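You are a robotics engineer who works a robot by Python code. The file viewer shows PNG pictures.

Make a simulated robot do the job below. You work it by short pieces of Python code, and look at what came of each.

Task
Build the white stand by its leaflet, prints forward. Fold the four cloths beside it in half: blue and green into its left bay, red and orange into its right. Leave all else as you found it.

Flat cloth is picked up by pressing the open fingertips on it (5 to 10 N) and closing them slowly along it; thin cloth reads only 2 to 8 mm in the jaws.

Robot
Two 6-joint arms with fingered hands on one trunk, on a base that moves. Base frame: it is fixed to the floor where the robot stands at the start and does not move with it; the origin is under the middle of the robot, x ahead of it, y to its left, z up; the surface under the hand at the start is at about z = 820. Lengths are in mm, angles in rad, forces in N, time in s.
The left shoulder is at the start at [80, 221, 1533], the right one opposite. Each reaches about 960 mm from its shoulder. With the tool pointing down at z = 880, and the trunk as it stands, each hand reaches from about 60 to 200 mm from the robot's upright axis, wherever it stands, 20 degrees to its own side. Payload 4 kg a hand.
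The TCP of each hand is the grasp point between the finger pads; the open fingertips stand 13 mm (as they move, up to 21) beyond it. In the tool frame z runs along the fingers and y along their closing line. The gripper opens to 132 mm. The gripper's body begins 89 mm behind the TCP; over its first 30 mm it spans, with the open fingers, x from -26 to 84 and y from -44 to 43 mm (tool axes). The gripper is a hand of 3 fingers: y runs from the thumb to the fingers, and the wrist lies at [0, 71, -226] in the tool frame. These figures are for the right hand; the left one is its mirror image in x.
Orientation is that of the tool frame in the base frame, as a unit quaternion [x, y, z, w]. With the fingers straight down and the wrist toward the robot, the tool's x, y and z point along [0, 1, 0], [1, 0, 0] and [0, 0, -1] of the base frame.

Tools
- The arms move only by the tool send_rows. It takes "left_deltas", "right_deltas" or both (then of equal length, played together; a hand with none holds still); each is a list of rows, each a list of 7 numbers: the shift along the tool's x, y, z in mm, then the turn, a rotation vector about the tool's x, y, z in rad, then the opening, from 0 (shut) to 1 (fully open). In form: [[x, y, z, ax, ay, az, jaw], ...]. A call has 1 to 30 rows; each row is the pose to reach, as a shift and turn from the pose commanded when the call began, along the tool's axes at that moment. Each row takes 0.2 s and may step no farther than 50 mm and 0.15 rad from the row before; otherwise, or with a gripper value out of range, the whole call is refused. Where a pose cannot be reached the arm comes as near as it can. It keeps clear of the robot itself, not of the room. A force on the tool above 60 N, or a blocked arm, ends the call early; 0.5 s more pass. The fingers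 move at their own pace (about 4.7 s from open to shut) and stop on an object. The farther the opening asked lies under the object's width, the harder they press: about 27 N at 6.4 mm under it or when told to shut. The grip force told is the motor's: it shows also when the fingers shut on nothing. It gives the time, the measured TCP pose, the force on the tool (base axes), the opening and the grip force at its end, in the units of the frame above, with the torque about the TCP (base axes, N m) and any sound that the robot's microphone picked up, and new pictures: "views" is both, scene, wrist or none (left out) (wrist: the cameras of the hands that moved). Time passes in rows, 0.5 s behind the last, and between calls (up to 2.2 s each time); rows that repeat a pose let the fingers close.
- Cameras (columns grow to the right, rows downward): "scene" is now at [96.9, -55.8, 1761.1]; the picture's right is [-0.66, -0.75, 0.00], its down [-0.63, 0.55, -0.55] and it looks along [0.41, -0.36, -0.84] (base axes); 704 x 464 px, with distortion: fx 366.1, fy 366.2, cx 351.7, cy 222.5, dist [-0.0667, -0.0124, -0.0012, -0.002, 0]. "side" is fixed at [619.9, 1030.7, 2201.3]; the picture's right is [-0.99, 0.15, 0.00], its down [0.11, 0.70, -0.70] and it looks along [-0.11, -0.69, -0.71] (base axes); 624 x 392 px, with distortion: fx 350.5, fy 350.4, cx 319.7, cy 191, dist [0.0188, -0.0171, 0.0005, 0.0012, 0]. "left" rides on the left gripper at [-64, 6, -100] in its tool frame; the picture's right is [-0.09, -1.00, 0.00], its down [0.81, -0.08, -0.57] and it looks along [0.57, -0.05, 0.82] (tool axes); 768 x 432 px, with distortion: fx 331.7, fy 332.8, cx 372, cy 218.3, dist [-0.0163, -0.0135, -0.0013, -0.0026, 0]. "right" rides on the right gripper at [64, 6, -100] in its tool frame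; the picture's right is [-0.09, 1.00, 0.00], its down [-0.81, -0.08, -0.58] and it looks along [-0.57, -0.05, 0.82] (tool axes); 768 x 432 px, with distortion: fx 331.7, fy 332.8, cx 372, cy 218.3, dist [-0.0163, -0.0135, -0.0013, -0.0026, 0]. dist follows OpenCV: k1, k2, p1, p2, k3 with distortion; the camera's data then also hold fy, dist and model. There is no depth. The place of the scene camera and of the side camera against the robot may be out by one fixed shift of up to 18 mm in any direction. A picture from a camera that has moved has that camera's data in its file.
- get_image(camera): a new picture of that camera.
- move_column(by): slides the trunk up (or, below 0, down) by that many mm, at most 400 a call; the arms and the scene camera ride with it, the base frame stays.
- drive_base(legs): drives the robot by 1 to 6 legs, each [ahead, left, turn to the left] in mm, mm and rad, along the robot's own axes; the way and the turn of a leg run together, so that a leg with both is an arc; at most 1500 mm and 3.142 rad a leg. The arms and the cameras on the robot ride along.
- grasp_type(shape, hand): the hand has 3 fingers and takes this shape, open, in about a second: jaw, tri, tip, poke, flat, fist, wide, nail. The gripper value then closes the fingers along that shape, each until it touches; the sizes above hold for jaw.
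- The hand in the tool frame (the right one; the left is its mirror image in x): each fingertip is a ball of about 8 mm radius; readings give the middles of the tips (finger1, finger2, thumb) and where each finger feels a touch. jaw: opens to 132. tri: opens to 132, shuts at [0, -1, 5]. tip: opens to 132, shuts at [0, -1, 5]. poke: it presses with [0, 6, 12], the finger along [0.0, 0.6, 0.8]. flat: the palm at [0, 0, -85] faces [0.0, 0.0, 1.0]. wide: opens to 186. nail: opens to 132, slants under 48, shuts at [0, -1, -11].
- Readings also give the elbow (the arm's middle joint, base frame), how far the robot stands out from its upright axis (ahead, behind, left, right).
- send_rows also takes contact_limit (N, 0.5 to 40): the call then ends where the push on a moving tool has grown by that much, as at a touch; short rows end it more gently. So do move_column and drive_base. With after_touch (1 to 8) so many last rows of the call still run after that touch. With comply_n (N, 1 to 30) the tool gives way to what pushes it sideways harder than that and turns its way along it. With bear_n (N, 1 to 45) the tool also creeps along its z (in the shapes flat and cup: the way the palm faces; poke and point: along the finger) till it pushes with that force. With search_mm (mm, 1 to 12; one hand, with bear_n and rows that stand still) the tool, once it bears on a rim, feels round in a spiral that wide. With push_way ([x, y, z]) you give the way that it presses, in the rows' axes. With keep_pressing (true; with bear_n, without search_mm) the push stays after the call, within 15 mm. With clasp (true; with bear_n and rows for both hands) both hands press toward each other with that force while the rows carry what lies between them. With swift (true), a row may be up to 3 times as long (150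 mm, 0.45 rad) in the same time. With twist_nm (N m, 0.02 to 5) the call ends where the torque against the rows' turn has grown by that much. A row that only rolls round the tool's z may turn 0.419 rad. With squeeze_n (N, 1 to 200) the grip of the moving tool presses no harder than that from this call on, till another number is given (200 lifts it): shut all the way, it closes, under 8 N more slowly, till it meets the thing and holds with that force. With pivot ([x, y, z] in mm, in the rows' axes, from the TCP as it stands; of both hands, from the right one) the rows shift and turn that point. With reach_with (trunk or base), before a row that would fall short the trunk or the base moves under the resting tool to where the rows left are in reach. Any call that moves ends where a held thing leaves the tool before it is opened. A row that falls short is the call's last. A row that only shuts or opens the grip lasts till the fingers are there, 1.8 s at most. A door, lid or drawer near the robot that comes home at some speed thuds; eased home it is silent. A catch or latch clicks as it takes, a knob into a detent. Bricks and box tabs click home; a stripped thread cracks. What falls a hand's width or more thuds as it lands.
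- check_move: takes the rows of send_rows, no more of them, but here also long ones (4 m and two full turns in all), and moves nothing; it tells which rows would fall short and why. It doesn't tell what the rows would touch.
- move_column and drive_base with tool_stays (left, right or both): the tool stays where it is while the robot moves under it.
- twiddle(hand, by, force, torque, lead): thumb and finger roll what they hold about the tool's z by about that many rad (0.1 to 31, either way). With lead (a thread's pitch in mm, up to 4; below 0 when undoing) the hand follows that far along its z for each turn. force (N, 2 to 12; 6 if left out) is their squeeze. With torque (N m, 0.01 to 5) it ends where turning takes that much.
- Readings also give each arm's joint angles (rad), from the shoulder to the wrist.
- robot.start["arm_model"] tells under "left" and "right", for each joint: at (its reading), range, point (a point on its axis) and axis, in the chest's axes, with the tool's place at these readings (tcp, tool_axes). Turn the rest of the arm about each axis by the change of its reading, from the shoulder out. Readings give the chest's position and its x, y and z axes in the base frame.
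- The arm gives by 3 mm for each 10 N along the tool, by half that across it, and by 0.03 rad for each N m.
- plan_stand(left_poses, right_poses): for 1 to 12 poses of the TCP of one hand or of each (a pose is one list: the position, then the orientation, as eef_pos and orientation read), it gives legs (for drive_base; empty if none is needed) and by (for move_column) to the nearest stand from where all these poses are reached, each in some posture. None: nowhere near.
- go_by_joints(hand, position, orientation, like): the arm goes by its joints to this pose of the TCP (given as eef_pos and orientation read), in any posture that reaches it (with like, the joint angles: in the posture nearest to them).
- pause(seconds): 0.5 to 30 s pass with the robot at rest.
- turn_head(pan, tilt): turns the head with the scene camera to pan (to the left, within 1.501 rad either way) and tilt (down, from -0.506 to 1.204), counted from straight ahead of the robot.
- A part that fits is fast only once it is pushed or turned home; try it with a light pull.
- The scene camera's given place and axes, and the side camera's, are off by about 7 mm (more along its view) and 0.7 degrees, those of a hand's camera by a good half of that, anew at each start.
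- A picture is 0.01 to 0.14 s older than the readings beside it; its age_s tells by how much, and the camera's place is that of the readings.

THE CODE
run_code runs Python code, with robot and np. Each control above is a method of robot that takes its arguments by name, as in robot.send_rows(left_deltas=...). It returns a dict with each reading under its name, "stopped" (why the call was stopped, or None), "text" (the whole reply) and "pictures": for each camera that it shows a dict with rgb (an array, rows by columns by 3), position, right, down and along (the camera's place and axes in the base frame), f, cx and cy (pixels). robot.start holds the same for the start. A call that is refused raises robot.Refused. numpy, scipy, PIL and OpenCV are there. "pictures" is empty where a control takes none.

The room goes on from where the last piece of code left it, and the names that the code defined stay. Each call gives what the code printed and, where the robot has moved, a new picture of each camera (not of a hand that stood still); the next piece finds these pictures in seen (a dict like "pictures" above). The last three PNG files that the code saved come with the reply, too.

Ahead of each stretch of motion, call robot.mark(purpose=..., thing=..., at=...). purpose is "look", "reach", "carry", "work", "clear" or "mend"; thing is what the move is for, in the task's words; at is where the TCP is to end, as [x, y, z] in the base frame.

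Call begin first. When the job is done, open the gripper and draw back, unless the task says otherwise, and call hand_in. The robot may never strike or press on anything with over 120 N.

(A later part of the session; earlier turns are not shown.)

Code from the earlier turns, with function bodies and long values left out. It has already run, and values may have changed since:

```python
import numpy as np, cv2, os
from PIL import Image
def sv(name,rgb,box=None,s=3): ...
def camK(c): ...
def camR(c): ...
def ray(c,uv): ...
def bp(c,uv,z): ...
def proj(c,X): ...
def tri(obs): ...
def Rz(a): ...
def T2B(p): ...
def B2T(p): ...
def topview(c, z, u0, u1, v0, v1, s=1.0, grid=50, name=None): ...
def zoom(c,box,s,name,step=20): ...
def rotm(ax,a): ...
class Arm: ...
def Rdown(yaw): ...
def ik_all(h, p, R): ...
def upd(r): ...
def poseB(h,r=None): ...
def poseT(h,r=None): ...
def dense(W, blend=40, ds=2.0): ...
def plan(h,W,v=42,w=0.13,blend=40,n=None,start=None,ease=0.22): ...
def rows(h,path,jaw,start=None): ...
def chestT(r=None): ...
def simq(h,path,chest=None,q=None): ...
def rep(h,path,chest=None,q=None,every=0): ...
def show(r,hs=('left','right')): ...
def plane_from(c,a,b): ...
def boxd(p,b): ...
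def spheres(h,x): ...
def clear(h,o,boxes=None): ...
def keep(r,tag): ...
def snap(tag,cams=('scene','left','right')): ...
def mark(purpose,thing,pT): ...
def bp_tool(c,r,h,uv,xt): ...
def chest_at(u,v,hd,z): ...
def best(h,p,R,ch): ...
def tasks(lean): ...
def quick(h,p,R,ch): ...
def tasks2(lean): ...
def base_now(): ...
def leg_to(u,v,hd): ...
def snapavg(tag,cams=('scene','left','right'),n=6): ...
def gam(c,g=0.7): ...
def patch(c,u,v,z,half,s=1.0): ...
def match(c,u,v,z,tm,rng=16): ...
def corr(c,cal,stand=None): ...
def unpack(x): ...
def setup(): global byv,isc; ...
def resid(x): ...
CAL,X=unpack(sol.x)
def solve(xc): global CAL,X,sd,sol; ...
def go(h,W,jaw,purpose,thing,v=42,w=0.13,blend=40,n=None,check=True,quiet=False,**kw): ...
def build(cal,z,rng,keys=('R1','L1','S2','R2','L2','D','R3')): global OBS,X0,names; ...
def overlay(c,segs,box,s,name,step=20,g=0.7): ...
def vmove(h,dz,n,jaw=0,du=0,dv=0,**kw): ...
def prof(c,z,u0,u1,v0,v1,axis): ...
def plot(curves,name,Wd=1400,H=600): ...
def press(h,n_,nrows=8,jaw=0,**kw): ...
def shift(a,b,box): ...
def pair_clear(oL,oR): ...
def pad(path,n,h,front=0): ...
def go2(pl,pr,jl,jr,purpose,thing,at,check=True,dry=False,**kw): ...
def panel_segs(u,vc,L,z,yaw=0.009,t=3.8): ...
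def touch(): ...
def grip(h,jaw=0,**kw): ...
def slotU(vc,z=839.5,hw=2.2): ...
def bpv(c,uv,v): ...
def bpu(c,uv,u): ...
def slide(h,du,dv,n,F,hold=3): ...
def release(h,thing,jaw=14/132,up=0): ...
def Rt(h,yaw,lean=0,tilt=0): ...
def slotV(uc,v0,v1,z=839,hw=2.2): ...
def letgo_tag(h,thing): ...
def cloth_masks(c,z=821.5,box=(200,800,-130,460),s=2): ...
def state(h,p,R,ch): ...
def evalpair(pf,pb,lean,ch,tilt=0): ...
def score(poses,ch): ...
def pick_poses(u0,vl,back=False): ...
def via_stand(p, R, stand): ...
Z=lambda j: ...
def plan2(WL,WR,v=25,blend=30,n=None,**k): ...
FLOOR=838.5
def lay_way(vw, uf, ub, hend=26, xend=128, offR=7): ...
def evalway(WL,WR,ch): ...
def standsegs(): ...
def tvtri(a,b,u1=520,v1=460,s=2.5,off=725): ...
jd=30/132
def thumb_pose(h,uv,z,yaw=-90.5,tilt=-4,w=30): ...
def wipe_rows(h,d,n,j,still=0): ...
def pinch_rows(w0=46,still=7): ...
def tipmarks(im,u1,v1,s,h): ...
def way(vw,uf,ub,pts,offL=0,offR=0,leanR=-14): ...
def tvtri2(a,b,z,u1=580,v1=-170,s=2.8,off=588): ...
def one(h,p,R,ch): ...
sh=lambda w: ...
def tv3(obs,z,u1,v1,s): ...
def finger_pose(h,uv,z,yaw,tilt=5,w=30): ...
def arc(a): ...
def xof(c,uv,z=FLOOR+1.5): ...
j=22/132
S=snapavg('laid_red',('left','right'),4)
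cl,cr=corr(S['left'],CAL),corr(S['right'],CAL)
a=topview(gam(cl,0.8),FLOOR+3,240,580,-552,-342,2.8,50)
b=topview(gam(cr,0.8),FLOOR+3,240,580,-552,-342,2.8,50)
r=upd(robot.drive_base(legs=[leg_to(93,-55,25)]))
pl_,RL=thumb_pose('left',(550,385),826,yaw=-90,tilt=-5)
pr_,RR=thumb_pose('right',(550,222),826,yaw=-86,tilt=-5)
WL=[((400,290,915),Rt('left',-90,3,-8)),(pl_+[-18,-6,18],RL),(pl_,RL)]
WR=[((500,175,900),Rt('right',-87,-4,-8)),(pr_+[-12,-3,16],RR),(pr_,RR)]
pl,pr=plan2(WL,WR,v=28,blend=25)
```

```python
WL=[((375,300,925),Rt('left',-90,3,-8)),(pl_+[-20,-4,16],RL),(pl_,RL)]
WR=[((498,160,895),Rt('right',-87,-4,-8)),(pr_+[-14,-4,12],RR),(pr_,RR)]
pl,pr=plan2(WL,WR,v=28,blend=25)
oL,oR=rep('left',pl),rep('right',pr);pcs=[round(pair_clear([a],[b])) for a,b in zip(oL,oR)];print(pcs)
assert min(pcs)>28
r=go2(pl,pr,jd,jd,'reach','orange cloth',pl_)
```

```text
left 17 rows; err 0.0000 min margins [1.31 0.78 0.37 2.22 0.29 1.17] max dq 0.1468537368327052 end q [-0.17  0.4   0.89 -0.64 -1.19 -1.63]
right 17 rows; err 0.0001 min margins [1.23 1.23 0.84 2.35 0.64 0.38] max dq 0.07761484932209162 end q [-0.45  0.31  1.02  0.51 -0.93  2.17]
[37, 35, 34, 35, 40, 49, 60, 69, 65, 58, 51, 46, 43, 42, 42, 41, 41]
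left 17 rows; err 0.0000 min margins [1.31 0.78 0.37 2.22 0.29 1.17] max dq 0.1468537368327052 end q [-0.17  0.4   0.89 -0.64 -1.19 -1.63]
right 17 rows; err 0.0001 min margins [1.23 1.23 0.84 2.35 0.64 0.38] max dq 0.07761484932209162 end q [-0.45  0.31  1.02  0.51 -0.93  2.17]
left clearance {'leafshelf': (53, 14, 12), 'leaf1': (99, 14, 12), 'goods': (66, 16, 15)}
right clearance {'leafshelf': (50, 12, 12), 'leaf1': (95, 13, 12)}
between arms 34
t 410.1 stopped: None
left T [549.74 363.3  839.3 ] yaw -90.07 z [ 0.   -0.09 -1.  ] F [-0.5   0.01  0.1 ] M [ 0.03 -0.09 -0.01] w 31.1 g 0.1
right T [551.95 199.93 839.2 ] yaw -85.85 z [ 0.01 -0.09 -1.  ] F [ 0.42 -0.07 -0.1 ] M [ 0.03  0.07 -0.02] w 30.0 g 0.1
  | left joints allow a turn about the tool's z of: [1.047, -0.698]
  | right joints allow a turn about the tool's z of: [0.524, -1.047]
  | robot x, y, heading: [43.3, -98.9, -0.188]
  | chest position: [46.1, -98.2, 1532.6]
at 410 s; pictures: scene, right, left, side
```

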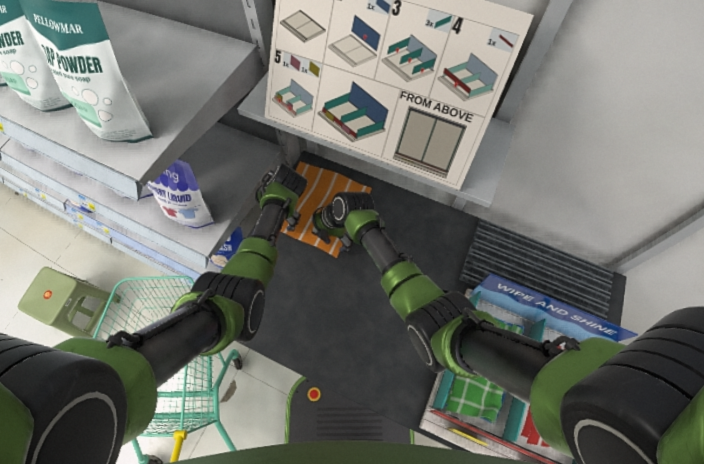

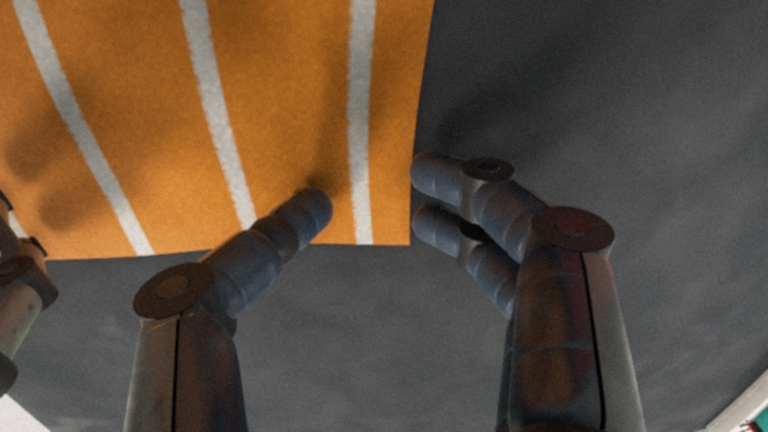

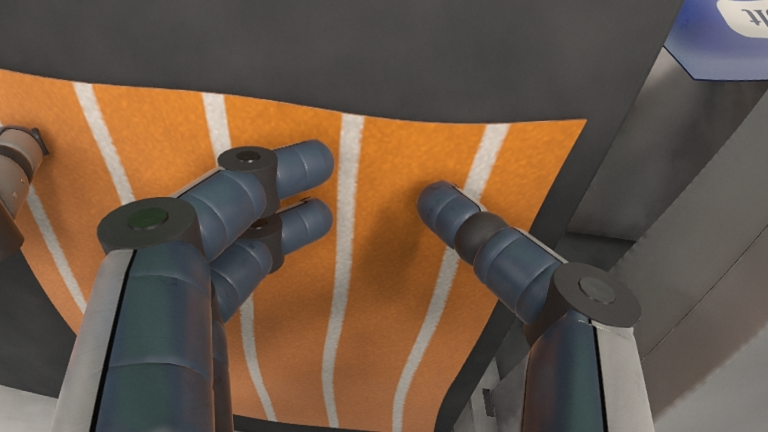

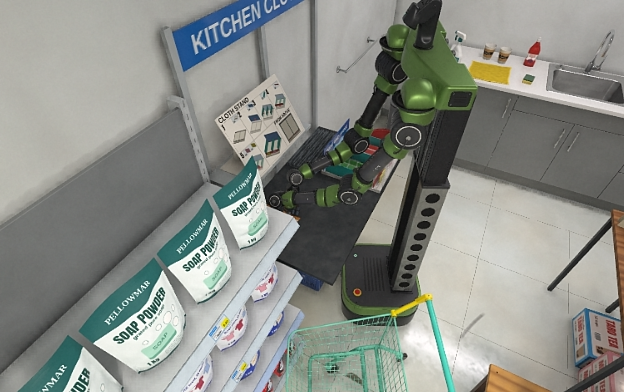

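```python
dirv=np.array([-0.966,-0.258,0])
def slide_rows(h,ss,still=0):
    p,R=poseT(h);return [Z(jd)]*still+[[*map(float,R.T@(dirv*s)),0,0,0,jd] for s in ss]
ss=np.cumsum(np.r_[[1.5]*6,[2.5]*4,[3.5]*8])
mark('carry','orange cloth',poseT('left')[0]+dirv*ss[-1]-[0,0,3])
r=upd(robot.send_rows(left_deltas=slide_rows('left',ss,7),right_deltas=slide_rows('right',ss,7),bear_n=5));show(r);print(ss[-1])
```

```text
t 415.8 stopped: None
left T [507.56 351.09 837.3 ] yaw -90.33 z [ 0.01 -0.08 -1.  ] F [3.53 0.59 5.2 ] M [ 0.16 -0.12 -0.1 ] w 29.4 g 0.0
right T [509.32 189.87 836.7 ] yaw -85.98 z [ 0.01 -0.08 -1.  ] F [4.19 0.7  6.  ] M [ 0.19  0.08 -0.09] w 29.2 g 0.0
  | left joints allow a turn about the tool's z of: [1.047, -1.92]
  | right joints allow a turn about the tool's z of: [0.349, -1.571]
  | robot x, y, heading: [43.3, -98.9, -0.188]
  | chest position: [45.3, -98.9, 1532.7]
47.0
at 416 s; pictures: scene, right, left, side
```

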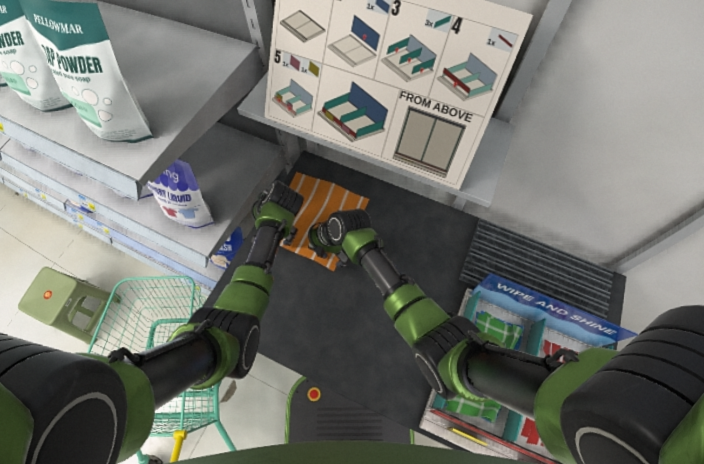

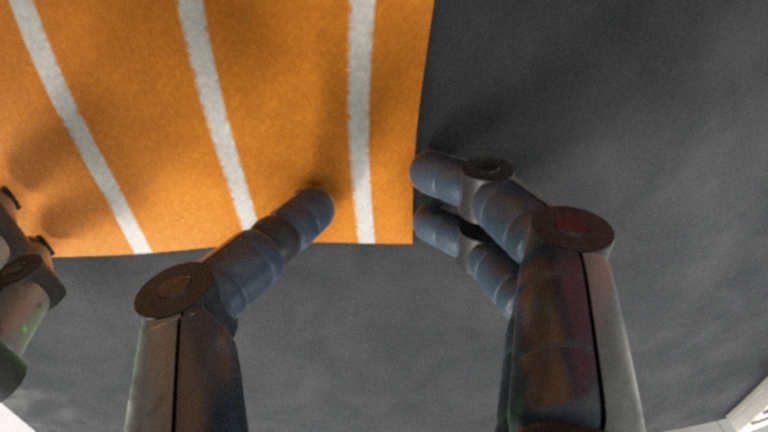

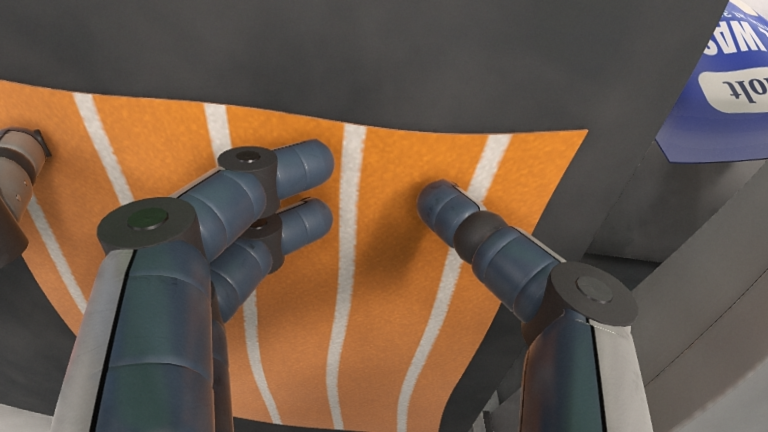

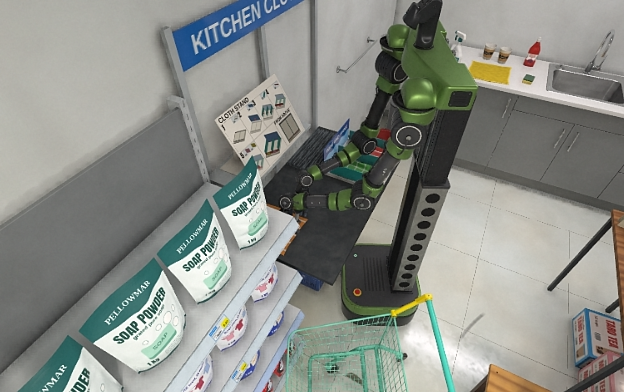

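```python
ss=np.cumsum(np.r_[3,5,[6.5]*26,5,3])
pL,RL=poseT('left');pR,RR=poseT('right')
oL=rep('left',[(pL+dirv*s,RL) for s in ss]);oR=rep('right',[(pR+dirv*s,RR) for s in ss]);print(pair_clear(oL,oR),ss[-1])
mark('carry','orange cloth',pL+dirv*ss[-1])
r=upd(robot.send_rows(left_deltas=slide_rows('left',ss),right_deltas=slide_rows('right',ss),bear_n=5));show(r)
S=snapavg('orange_slid',('left','right','scene'),4)
cs,cl,cr=[corr(S[k],CAL) for k in('scene','left','right')]
Image.fromarray(np.hstack([topview(c,821.5,280,580,90,400,1.6,50) for c in(cs,cl,cr)])).save('tv.png')
```

```text
left 30 rows; err 0.0000 min margins [1.7  0.88 0.88 2.24 0.73 1.29] max dq 0.026839926778594814 end q [-0.16 -0.28  1.68 -0.62 -1.27 -1.7 ]
right 30 rows; err 0.0000 min margins [0.97 1.02 1.01 2.39 1.09 0.27] max dq 0.022143131320366383 end q [-0.9  -0.14  1.56  0.23 -0.84  2.73]
39.575655900927984 185.0
t 422.4 stopped: None
left T [329.32 302.13 837.2 ] yaw -90.19 z [ 0.01 -0.08 -1.  ] F [2.9  1.12 5.  ] M [ 0.16 -0.1  -0.1 ] w 30.2 g 0.0
right T [329.94 141.8  836.5 ] yaw -85.97 z [ 0.01 -0.08 -1.  ] F [4.08 1.36 5.  ] M [ 0.1   0.16 -0.07] w 30.5 g 0.1
  | left joints allow a turn about the tool's z of: [0.873, -1.222]
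  | right joints allow a turn about the tool's z of: [0.175, -1.92]
  | robot x, y, heading: [43.3, -98.9, -0.188]
  | chest position: [43.9, -98.3, 1532.7]
at 422 s; pictures: scene, right, left, side, tv.png
```

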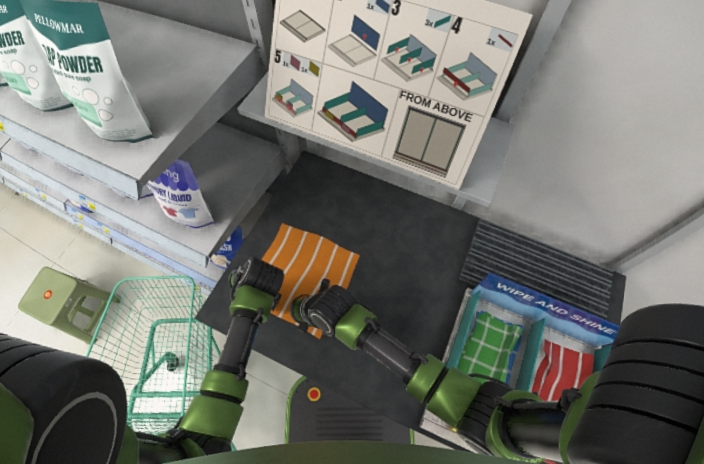

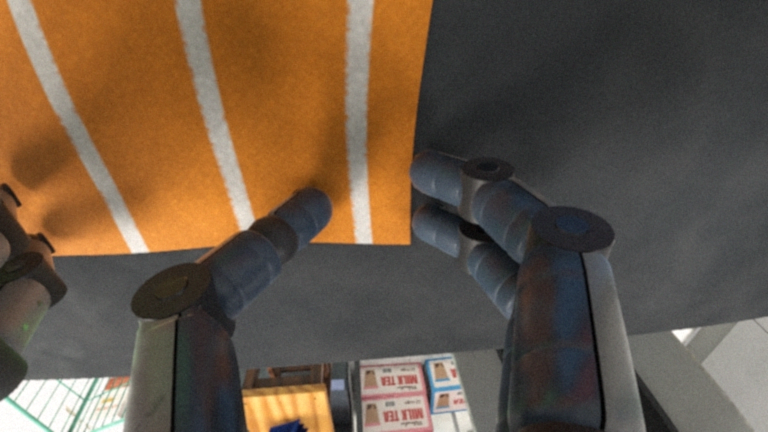

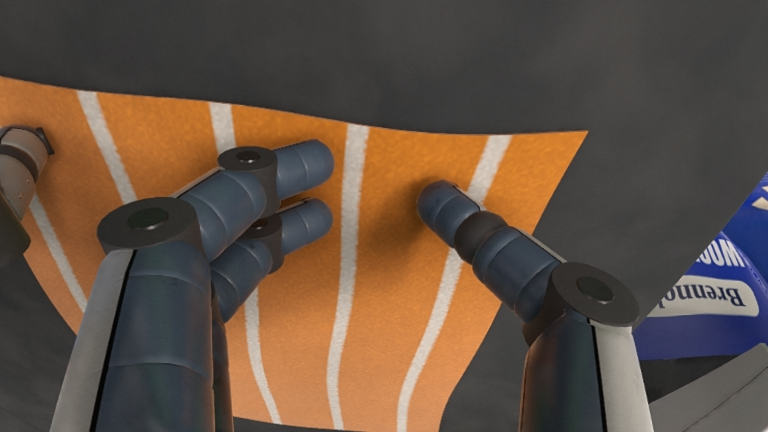

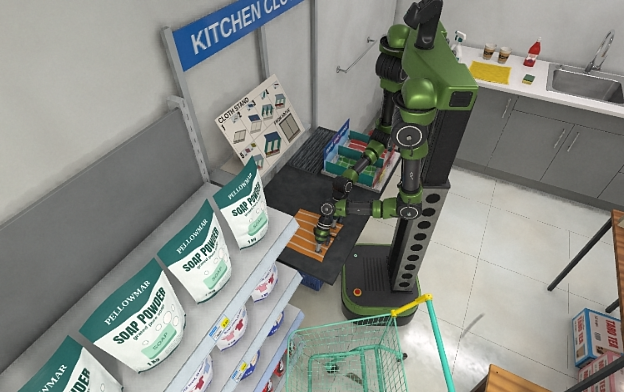

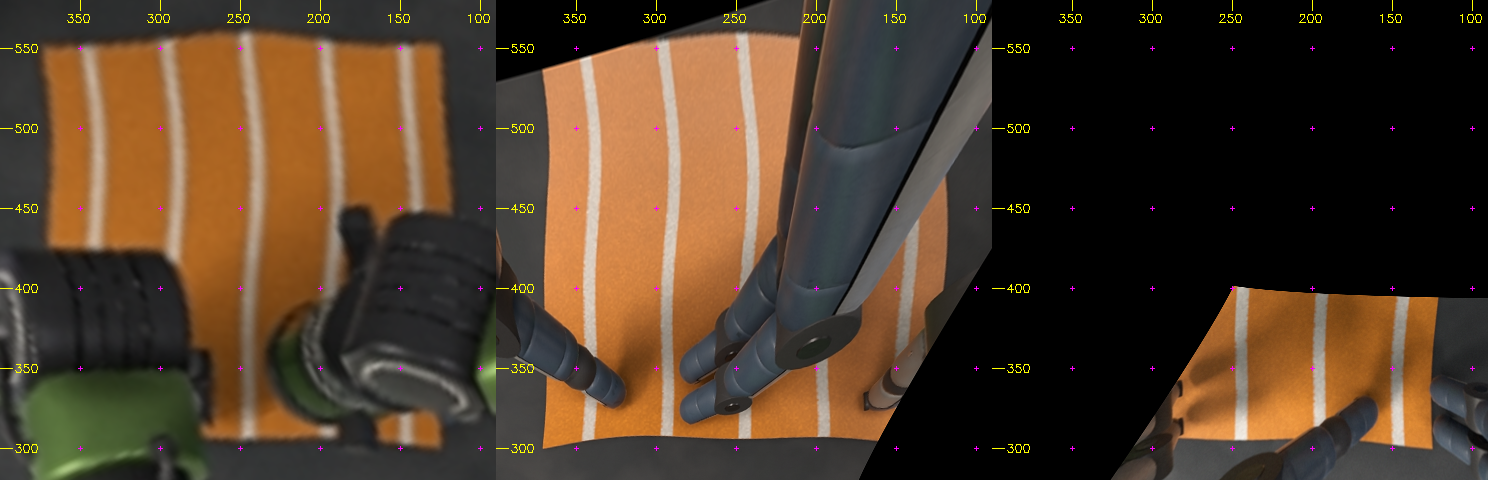

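```python
OL,OR_=np.array([346,244.5]),np.array([516,242.]);JP=68/132
pL,RL=poseT('left');pR,RR=poseT('right');R1,R2=Rt('left',-90,0,0),Rt('right',-88.5,0,0)
n=15
pr=plan('right',[(pR+[-3,0,24],RR),((470,160,864),Rt('right',-87,0,-2)),((*OR_,860),R2),((*OR_,841),R2)],n=n,blend=16)
pl0=plan('left',[(pL+[-3,0,24],RL)],n=4)
pl=pl0+[pl0[-1]]*1+plan('left',[((*OL,860),R1),((*OL,841),R1)],n=n-5,blend=14,start=pl0[-1])
oL,oR=rep('left',pl),rep('right',pr);pcs=[round(pair_clear([a],[b])) for a,b in zip(oL,oR)];print(pcs)
assert min(pcs)>28
J=[jd]*3+[JP]*(n-3)
r=go2(pl,pr,J,J,'reach','orange cloth',(*OL,839))
S=snapavg('orange_ready',('left','right'),3)
cl,cr=[corr(S[k],CAL) for k in('left','right')]
a=tipmarks(topview(cl,821.5,290,410,110,380,4,10),410,380,4,'left');b=tipmarks(topview(cr,821.5,450,575,110,380,4,10),575,380,4,'right');Image.fromarray(np.vstack([b,a])).save('tv.png')
```

```text
left 15 rows; err 0.0001 min margins [1.41 0.86 0.8  2.16 0.52 1.27] max dq 0.04853948274617237 end q [-0.46 -0.25  1.65 -0.7  -1.46 -1.45]
right 15 rows; err 0.0001 min margins [0.97 1.01 0.93 2.32 1.03 0.26] max dq 0.09194423860582623 end q [-0.55  0.3   1.02  0.54 -0.8   2.25]
[39, 38, 38, 42, 48, 55, 60, 64, 66, 60, 55, 56, 55, 55, 55]
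left 15 rows; err 0.0001 min margins [1.41 0.86 0.8  2.16 0.52 1.27] max dq 0.04853948274617237 end q [-0.46 -0.25  1.65 -0.7  -1.46 -1.45]
right 15 rows; err 0.0001 min margins [0.97 1.01 0.93 2.32 1.03 0.26] max dq 0.09194423860582623 end q [-0.55  0.3   1.02  0.54 -0.8   2.25]
left clearance {'goods': (129, 0, 15)}
right clearance {'leafshelf': (66, 12, 12), 'leaf1': (112, 12, 12)}
between arms 38
t 426.0 stopped: None
left T [343.28 243.93 839.1 ] yaw -89.91 z [-0.01 -0.01 -1.  ] F [-0.72 -0.03 -0.1 ] M [ 0.   -0.12  0.  ] w 67.8 g 0.1
right T [514.04 239.88 837.3 ] yaw -88.57 z [-0.   -0.01 -1.  ] F [ 0.38  0.15 -0.1 ] M [-0.04  0.08  0.02] w 67.8 g 0.1
  | left joints allow a turn about the tool's z of: [1.222, -1.047]
  | right joints allow a turn about the tool's z of: [0.349, -1.222]
  | robot x, y, heading: [43.3, -98.9, -0.188]
  | chest position: [44.6, -97.7, 1532.6]
left [331.4 201.5 834.4]
left [355.1 201.1 835.4]
left [343.1 287.1 835.5]
right [526.6 197.9 833.2]
right [503.1 197.  832.4]
right [512.5 283.  832.9]
at 426 s; pictures: scene, right, left, side, tv.png
```

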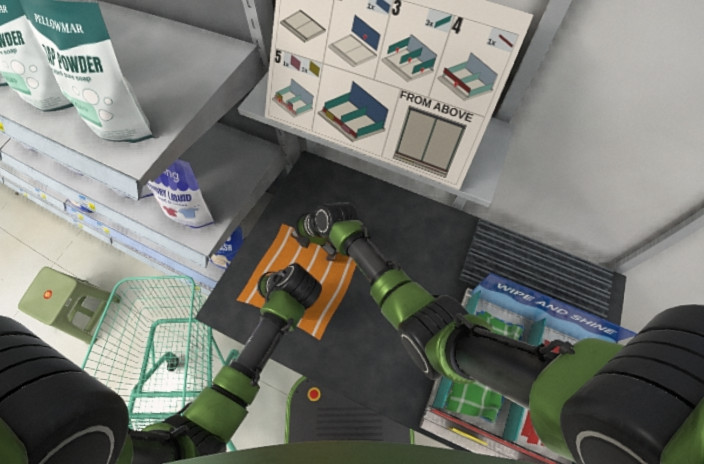

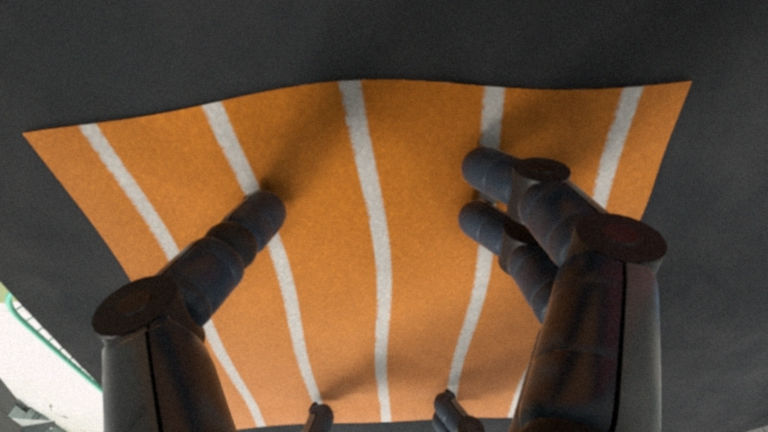

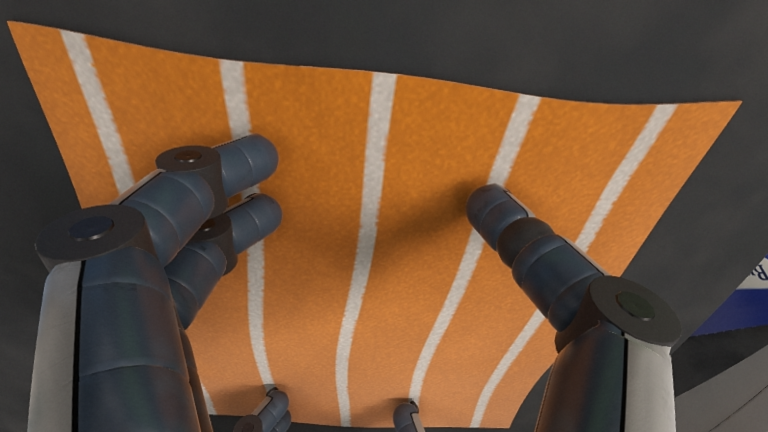

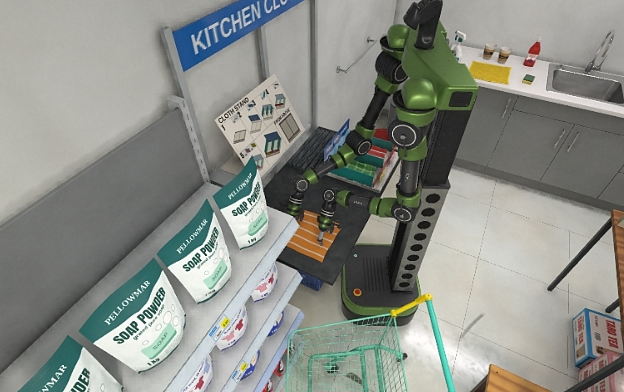

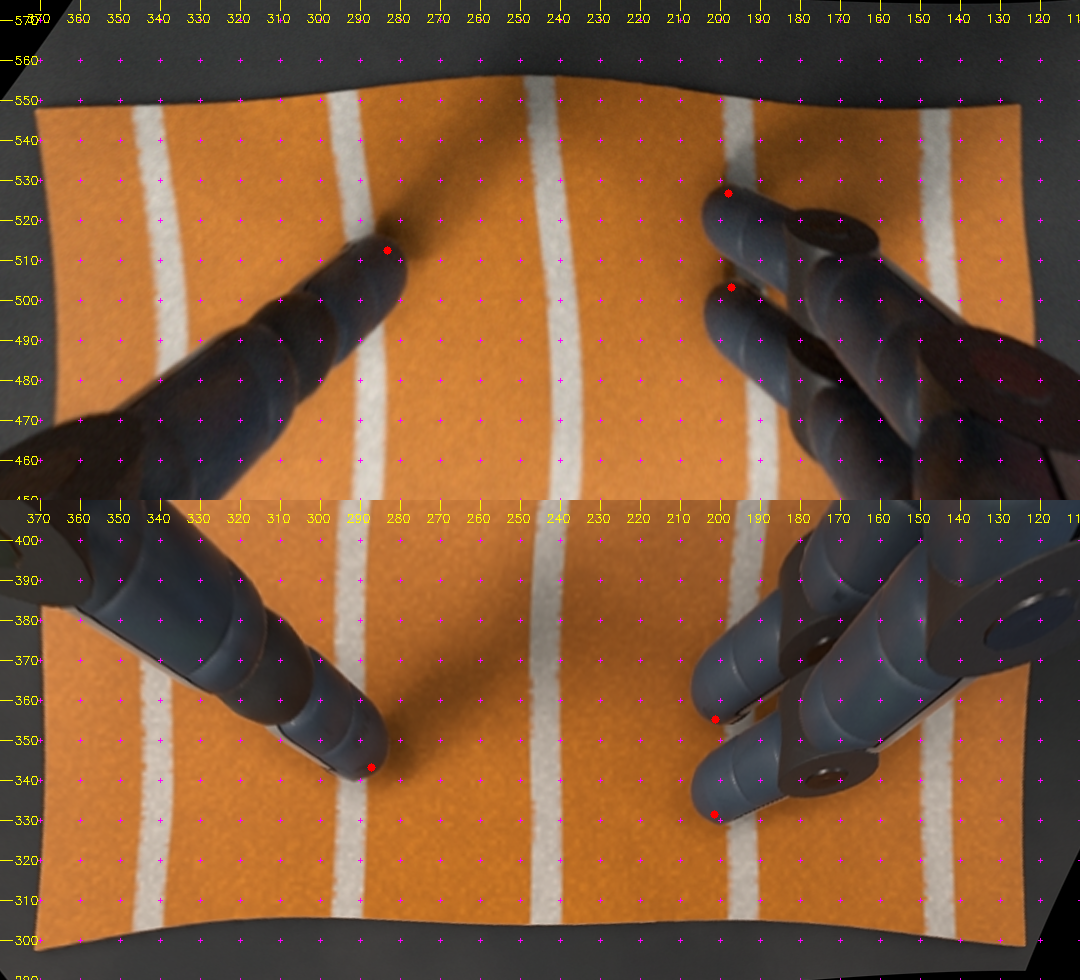

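```python
mark('work','orange cloth',(*OL,834.8))
rl=[Z(JP)]*7+[Z(w/132) for w in(64,60,56,52,48,44)]
r=upd(robot.send_rows(left_deltas=rl,right_deltas=rl,bear_n=8.5));show(r);print(r.get('left_mean force'),r.get('right_mean force'))
def look2(tag,u0=290,u1=410,u2=450,u3=575,v0=110,v1=380):
    global S,cl,cr
    S=snapavg(tag,('left','right'),3);cl,cr=[corr(S[k],CAL) for k in('left','right')]
    a=tipmarks(topview(cl,821.5,u0,u1,v0,v1,4,10),u1,v1,4,'left');b=tipmarks(topview(cr,821.5,u2,u3,v0,v1,4,10),u3,v1,4,'right');Image.fromarray(np.vstack([b,a])).save('tv.png')
look2('orange_p1')
```

```text
t 431.7 stopped: None
left T [344.36 242.61 834.  ] yaw -90.02 z [-0.01 -0.01 -1.  ] F [ 0.13 -5.96  9.9 ] M [-0.33 -0.    0.01] w 44.3 g 15.5
right T [514.93 241.89 834.8 ] yaw -88.57 z [-0. -0. -1.] F [-0.47  0.65 10.2 ] M [0.07 0.1  0.01] w 46.7 g 10.2
  | left joints allow a turn about the tool's z of: [1.222, -1.222]
  | right joints allow a turn about the tool's z of: [0.349, -1.047]
  | robot x, y, heading: [43.3, -98.9, -0.188]
  | chest position: [42.1, -98.0, 1532.7]
[-1.19, -0.22, 7.88] [-0.89, -1.12, 7.8]
left [332.7 211.3 830.4]
left [356.5 211.5 829.8]
left [344.  269.6 830.9]
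right [527.7 210.3 829.3]
right [503.4 211.7 830.1]
right [514.6 273.8 831. ]
at 433 s; pictures: scene, right, left, side, tv.png
```

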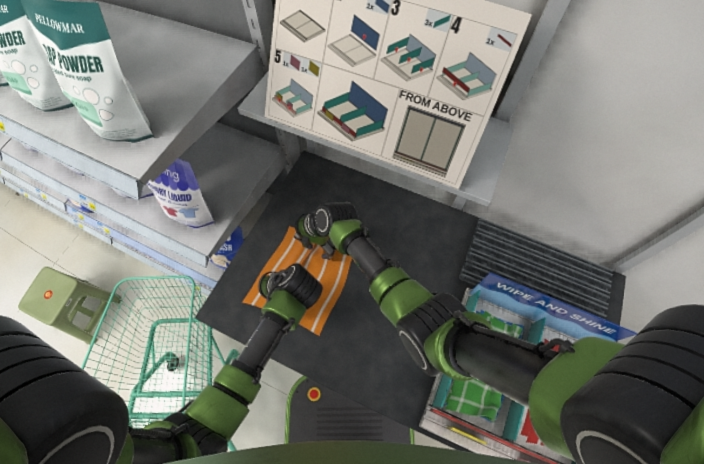

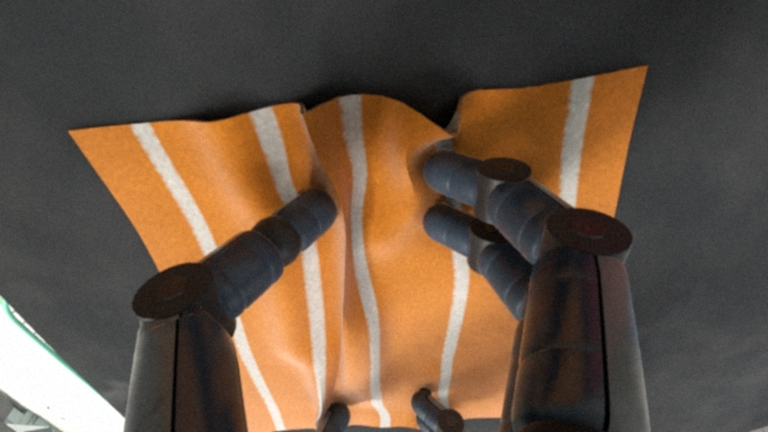

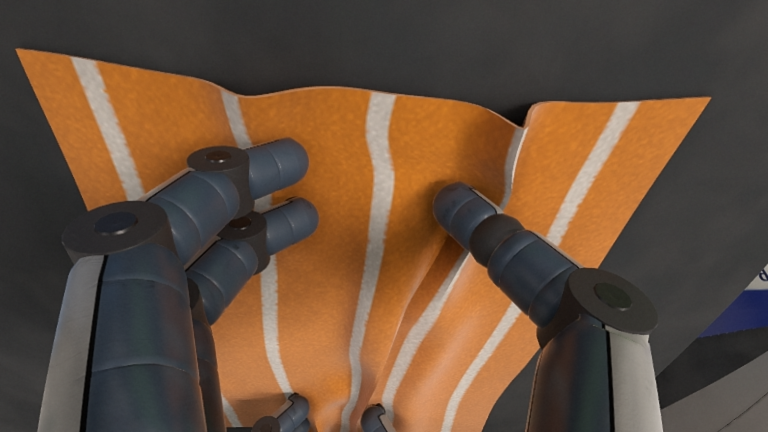

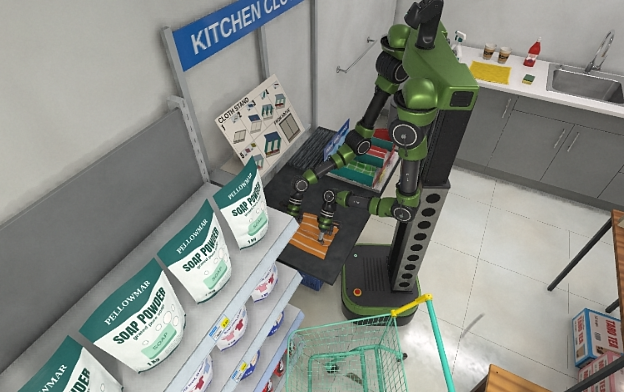

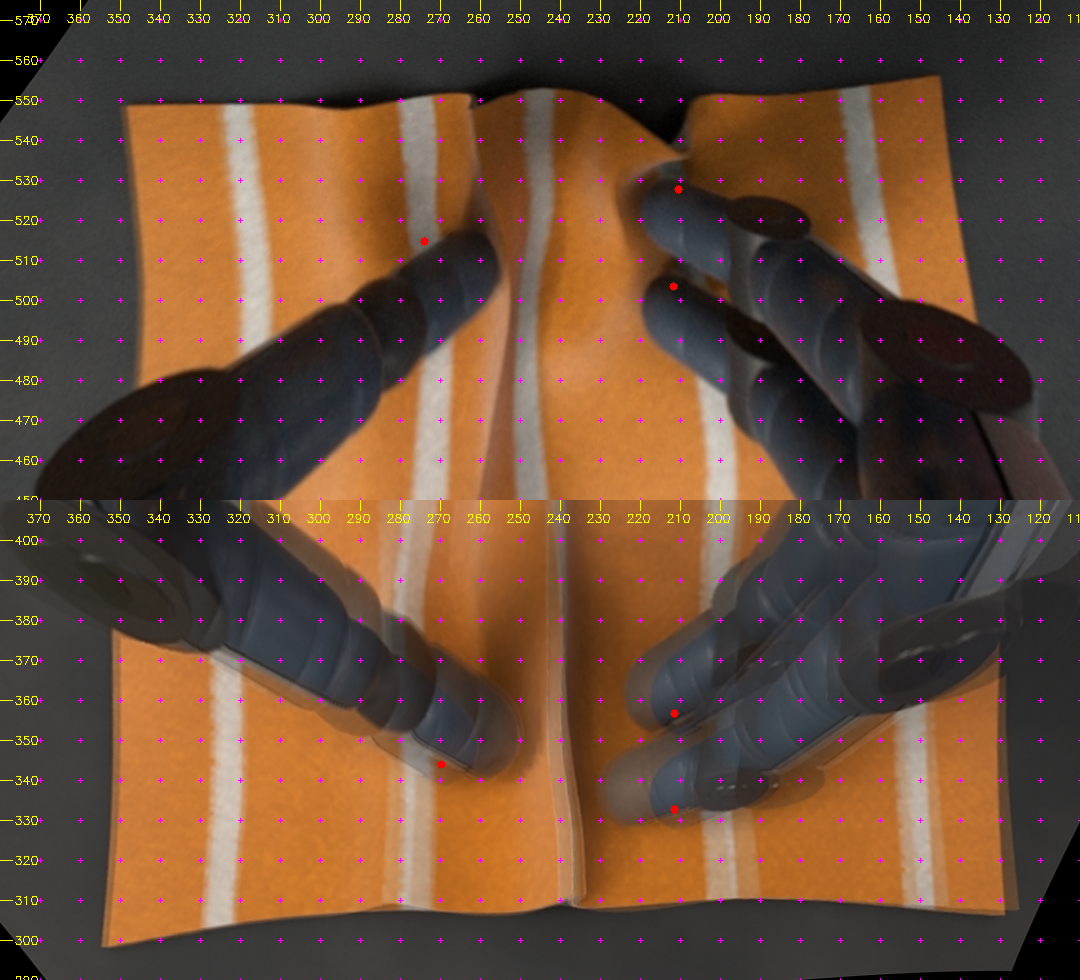

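```python
r=upd(robot.pause(seconds=0.5));show(r);print(r['left_fingertips'],r['right_fingertips'])
look2('orange_p1b')
zoom(gam(cl,0.8),(200,60,580,432),2.6,'z1.png',0);zoom(gam(cr,0.7),(240,70,540,432),2.8,'z2.png',0);
```

```text
t 433.9 stopped: None
left T [344.08 244.02 835.1 ] yaw -90.02 z [-0.01 -0.   -1.  ] F [-0.26  2.9  12.1 ] M [-0.22 -0.04 -0.01] w 45.6 g 0.0
right T [515.01 239.23 834.3 ] yaw -88.57 z [ 0.   -0.02 -1.  ] F [ 0.6  -5.25 12.1 ] M [-0.27  0.12  0.02] w 36.5 g 0.3
  | robot x, y, heading: [43.3, -98.9, -0.188]
  | chest position: [41.7, -98.3, 1532.7]
[[-12.0, 32.0, 6.3], [12.1, 30.1, 5.1], [0.0, -33.0, 4.4]] [[11.7, 28.4, 5.5], [-11.6, 27.4, 4.8], [-0.4, -23.1, 3.2]]
left [332. 212. 829.]
left [356.1 213.9 830. ]
left [344.1 277.  830.6]
right [527.4 211.  829.3]
right [504.1 211.5 829.9]
right [514.  262.3 830.7]
at 434 s; pictures: scene, side, tv.png, z1.png, z2.png
```

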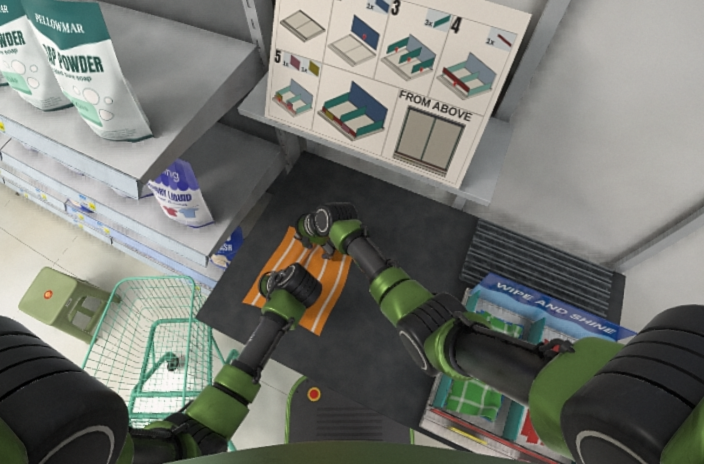

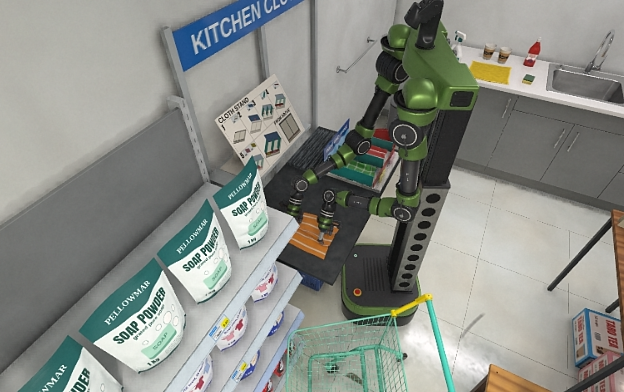

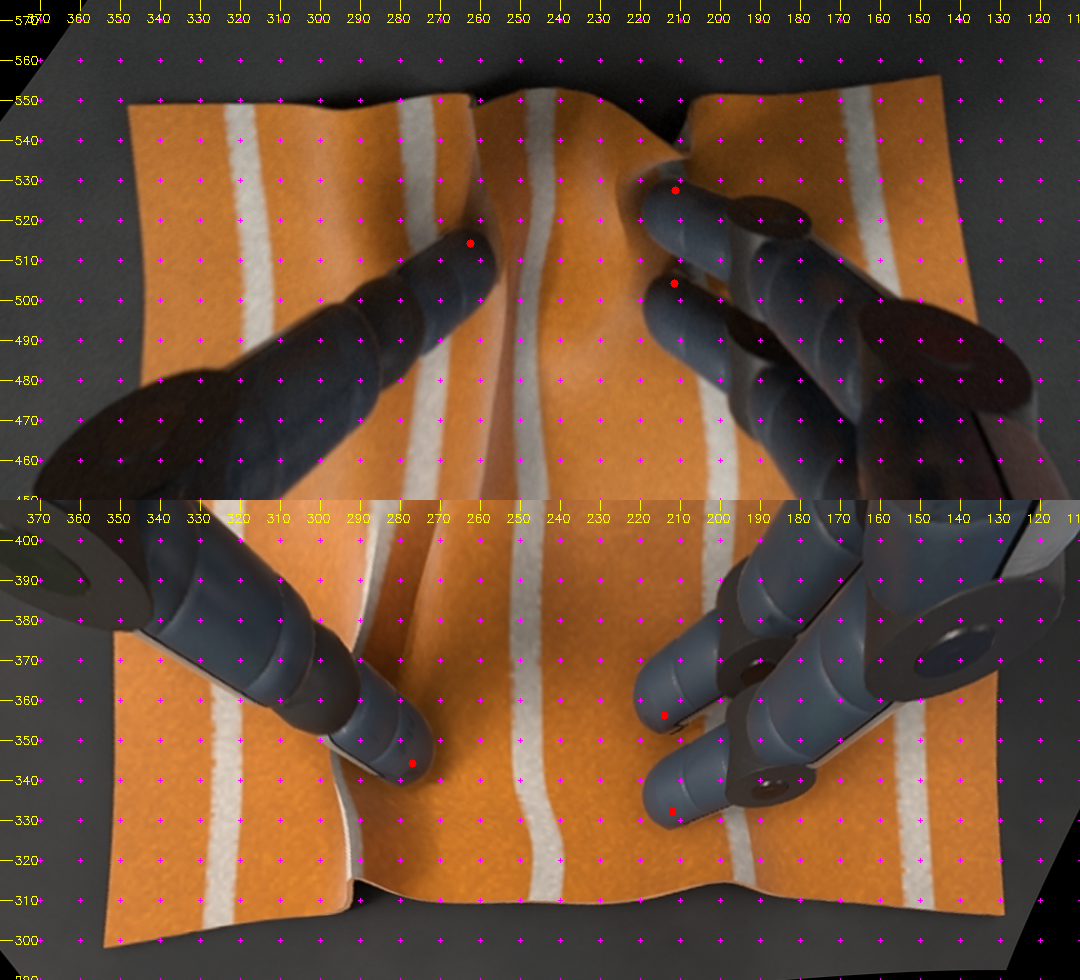

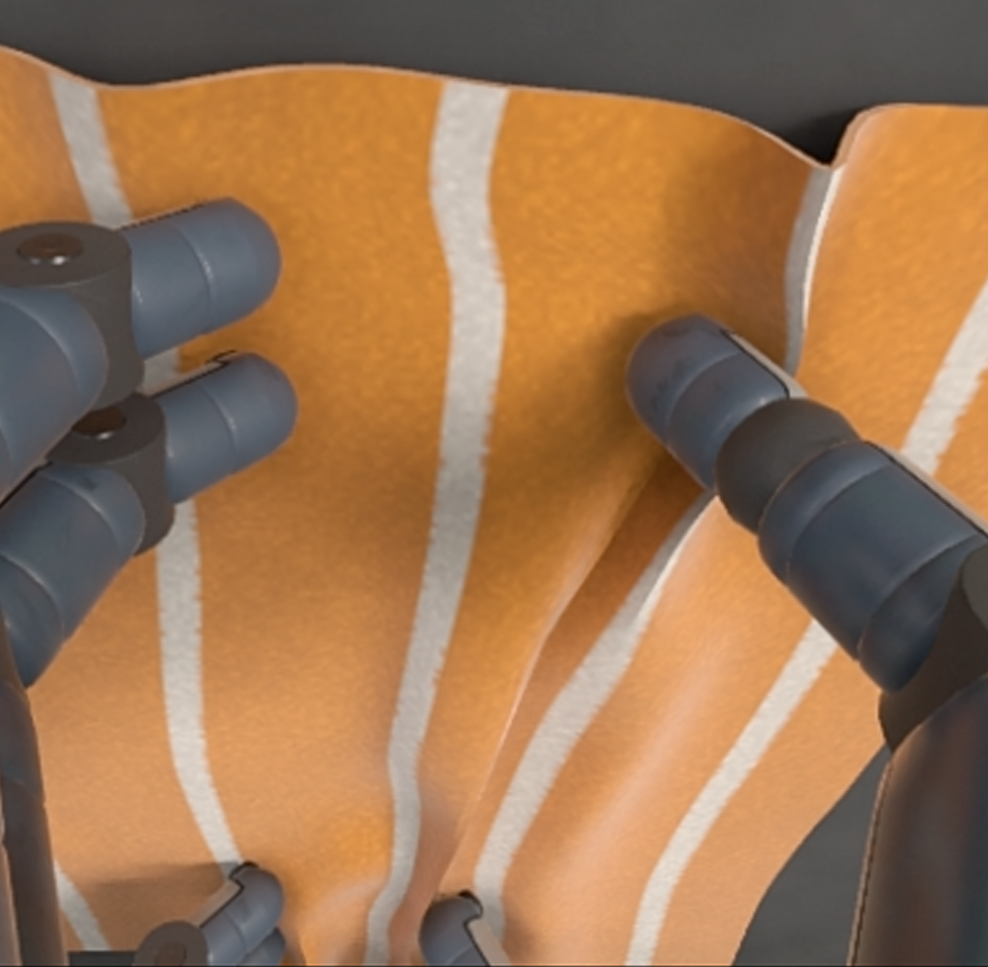

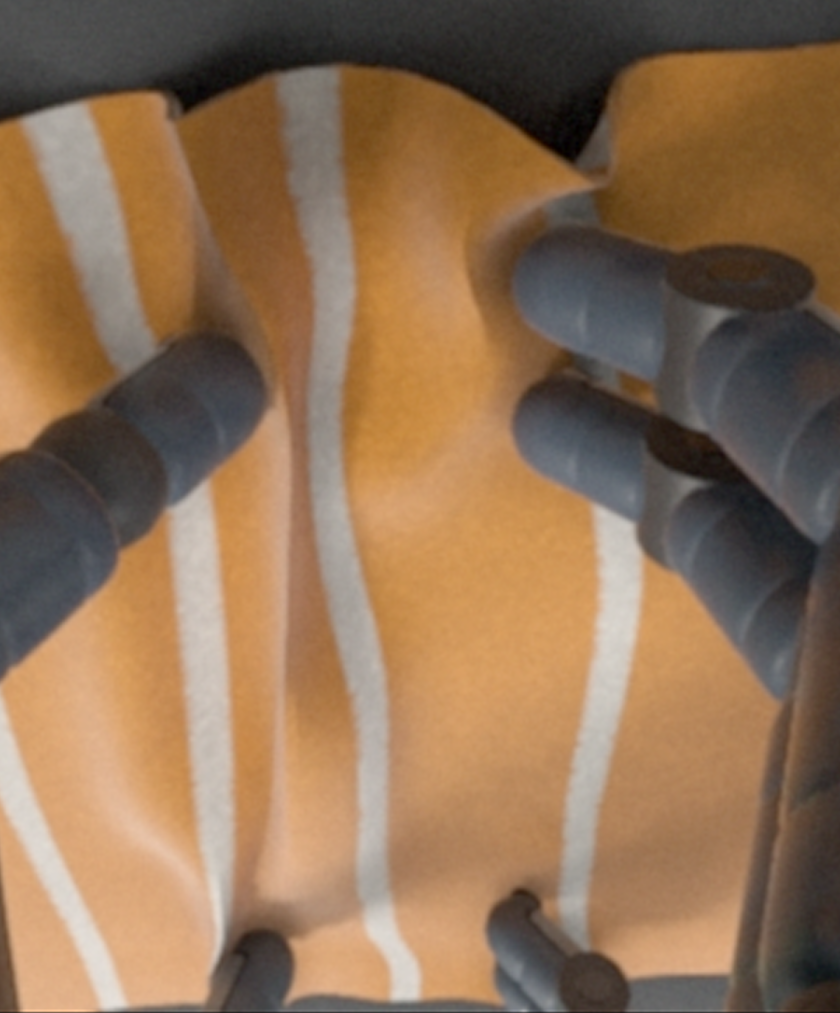

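```python
mark('work','orange cloth',(344,244,834))
rl=[Z(w/132) for w in(44,41,38,35,31,27,23,19,15)]+[Z(0)]*3
r=upd(robot.send_rows(left_deltas=rl,bear_n=8));show(r);print(r['left_fingertips'],r['right_fingertips'])
look2('orange_p2')
```

```text
t 479.8 stopped: None
left T [343.95 243.18 834.7 ] yaw -90.02 z [-0.01 -0.01 -1.  ] F [-0.16 -1.48  7.6 ] M [-0.23 -0.09 -0.03] w 44.3 g 0.0
right T [514.99 239.09 834.3 ] yaw -88.57 z [-0.   -0.01 -1.  ] F [ 0.5  -4.95 12.1 ] M [-0.25  0.16  0.03] w 36.5 g 1.0
  | left joints allow a turn about the tool's z of: [1.222, -1.047]
  | robot x, y, heading: [43.3, -98.9, -0.188]
  | chest position: [41.8, -98.7, 1532.7]
[[-12.2, 30.5, 4.6], [12.1, 30.1, 5.1], [-0.2, -31.1, 4.4]] [[11.7, 28.4, 5.5], [-11.6, 27.4, 4.8], [-0.4, -23.1, 3.2]]
left [331.7 212.6 830.5]
left [356.  213.  829.8]
left [343.7 274.2 830. ]
right [527.4 210.9 829.2]
right [504.1 211.3 829.9]
right [514.  262.1 830.8]
at 480 s; pictures: scene, side, tv.png
```

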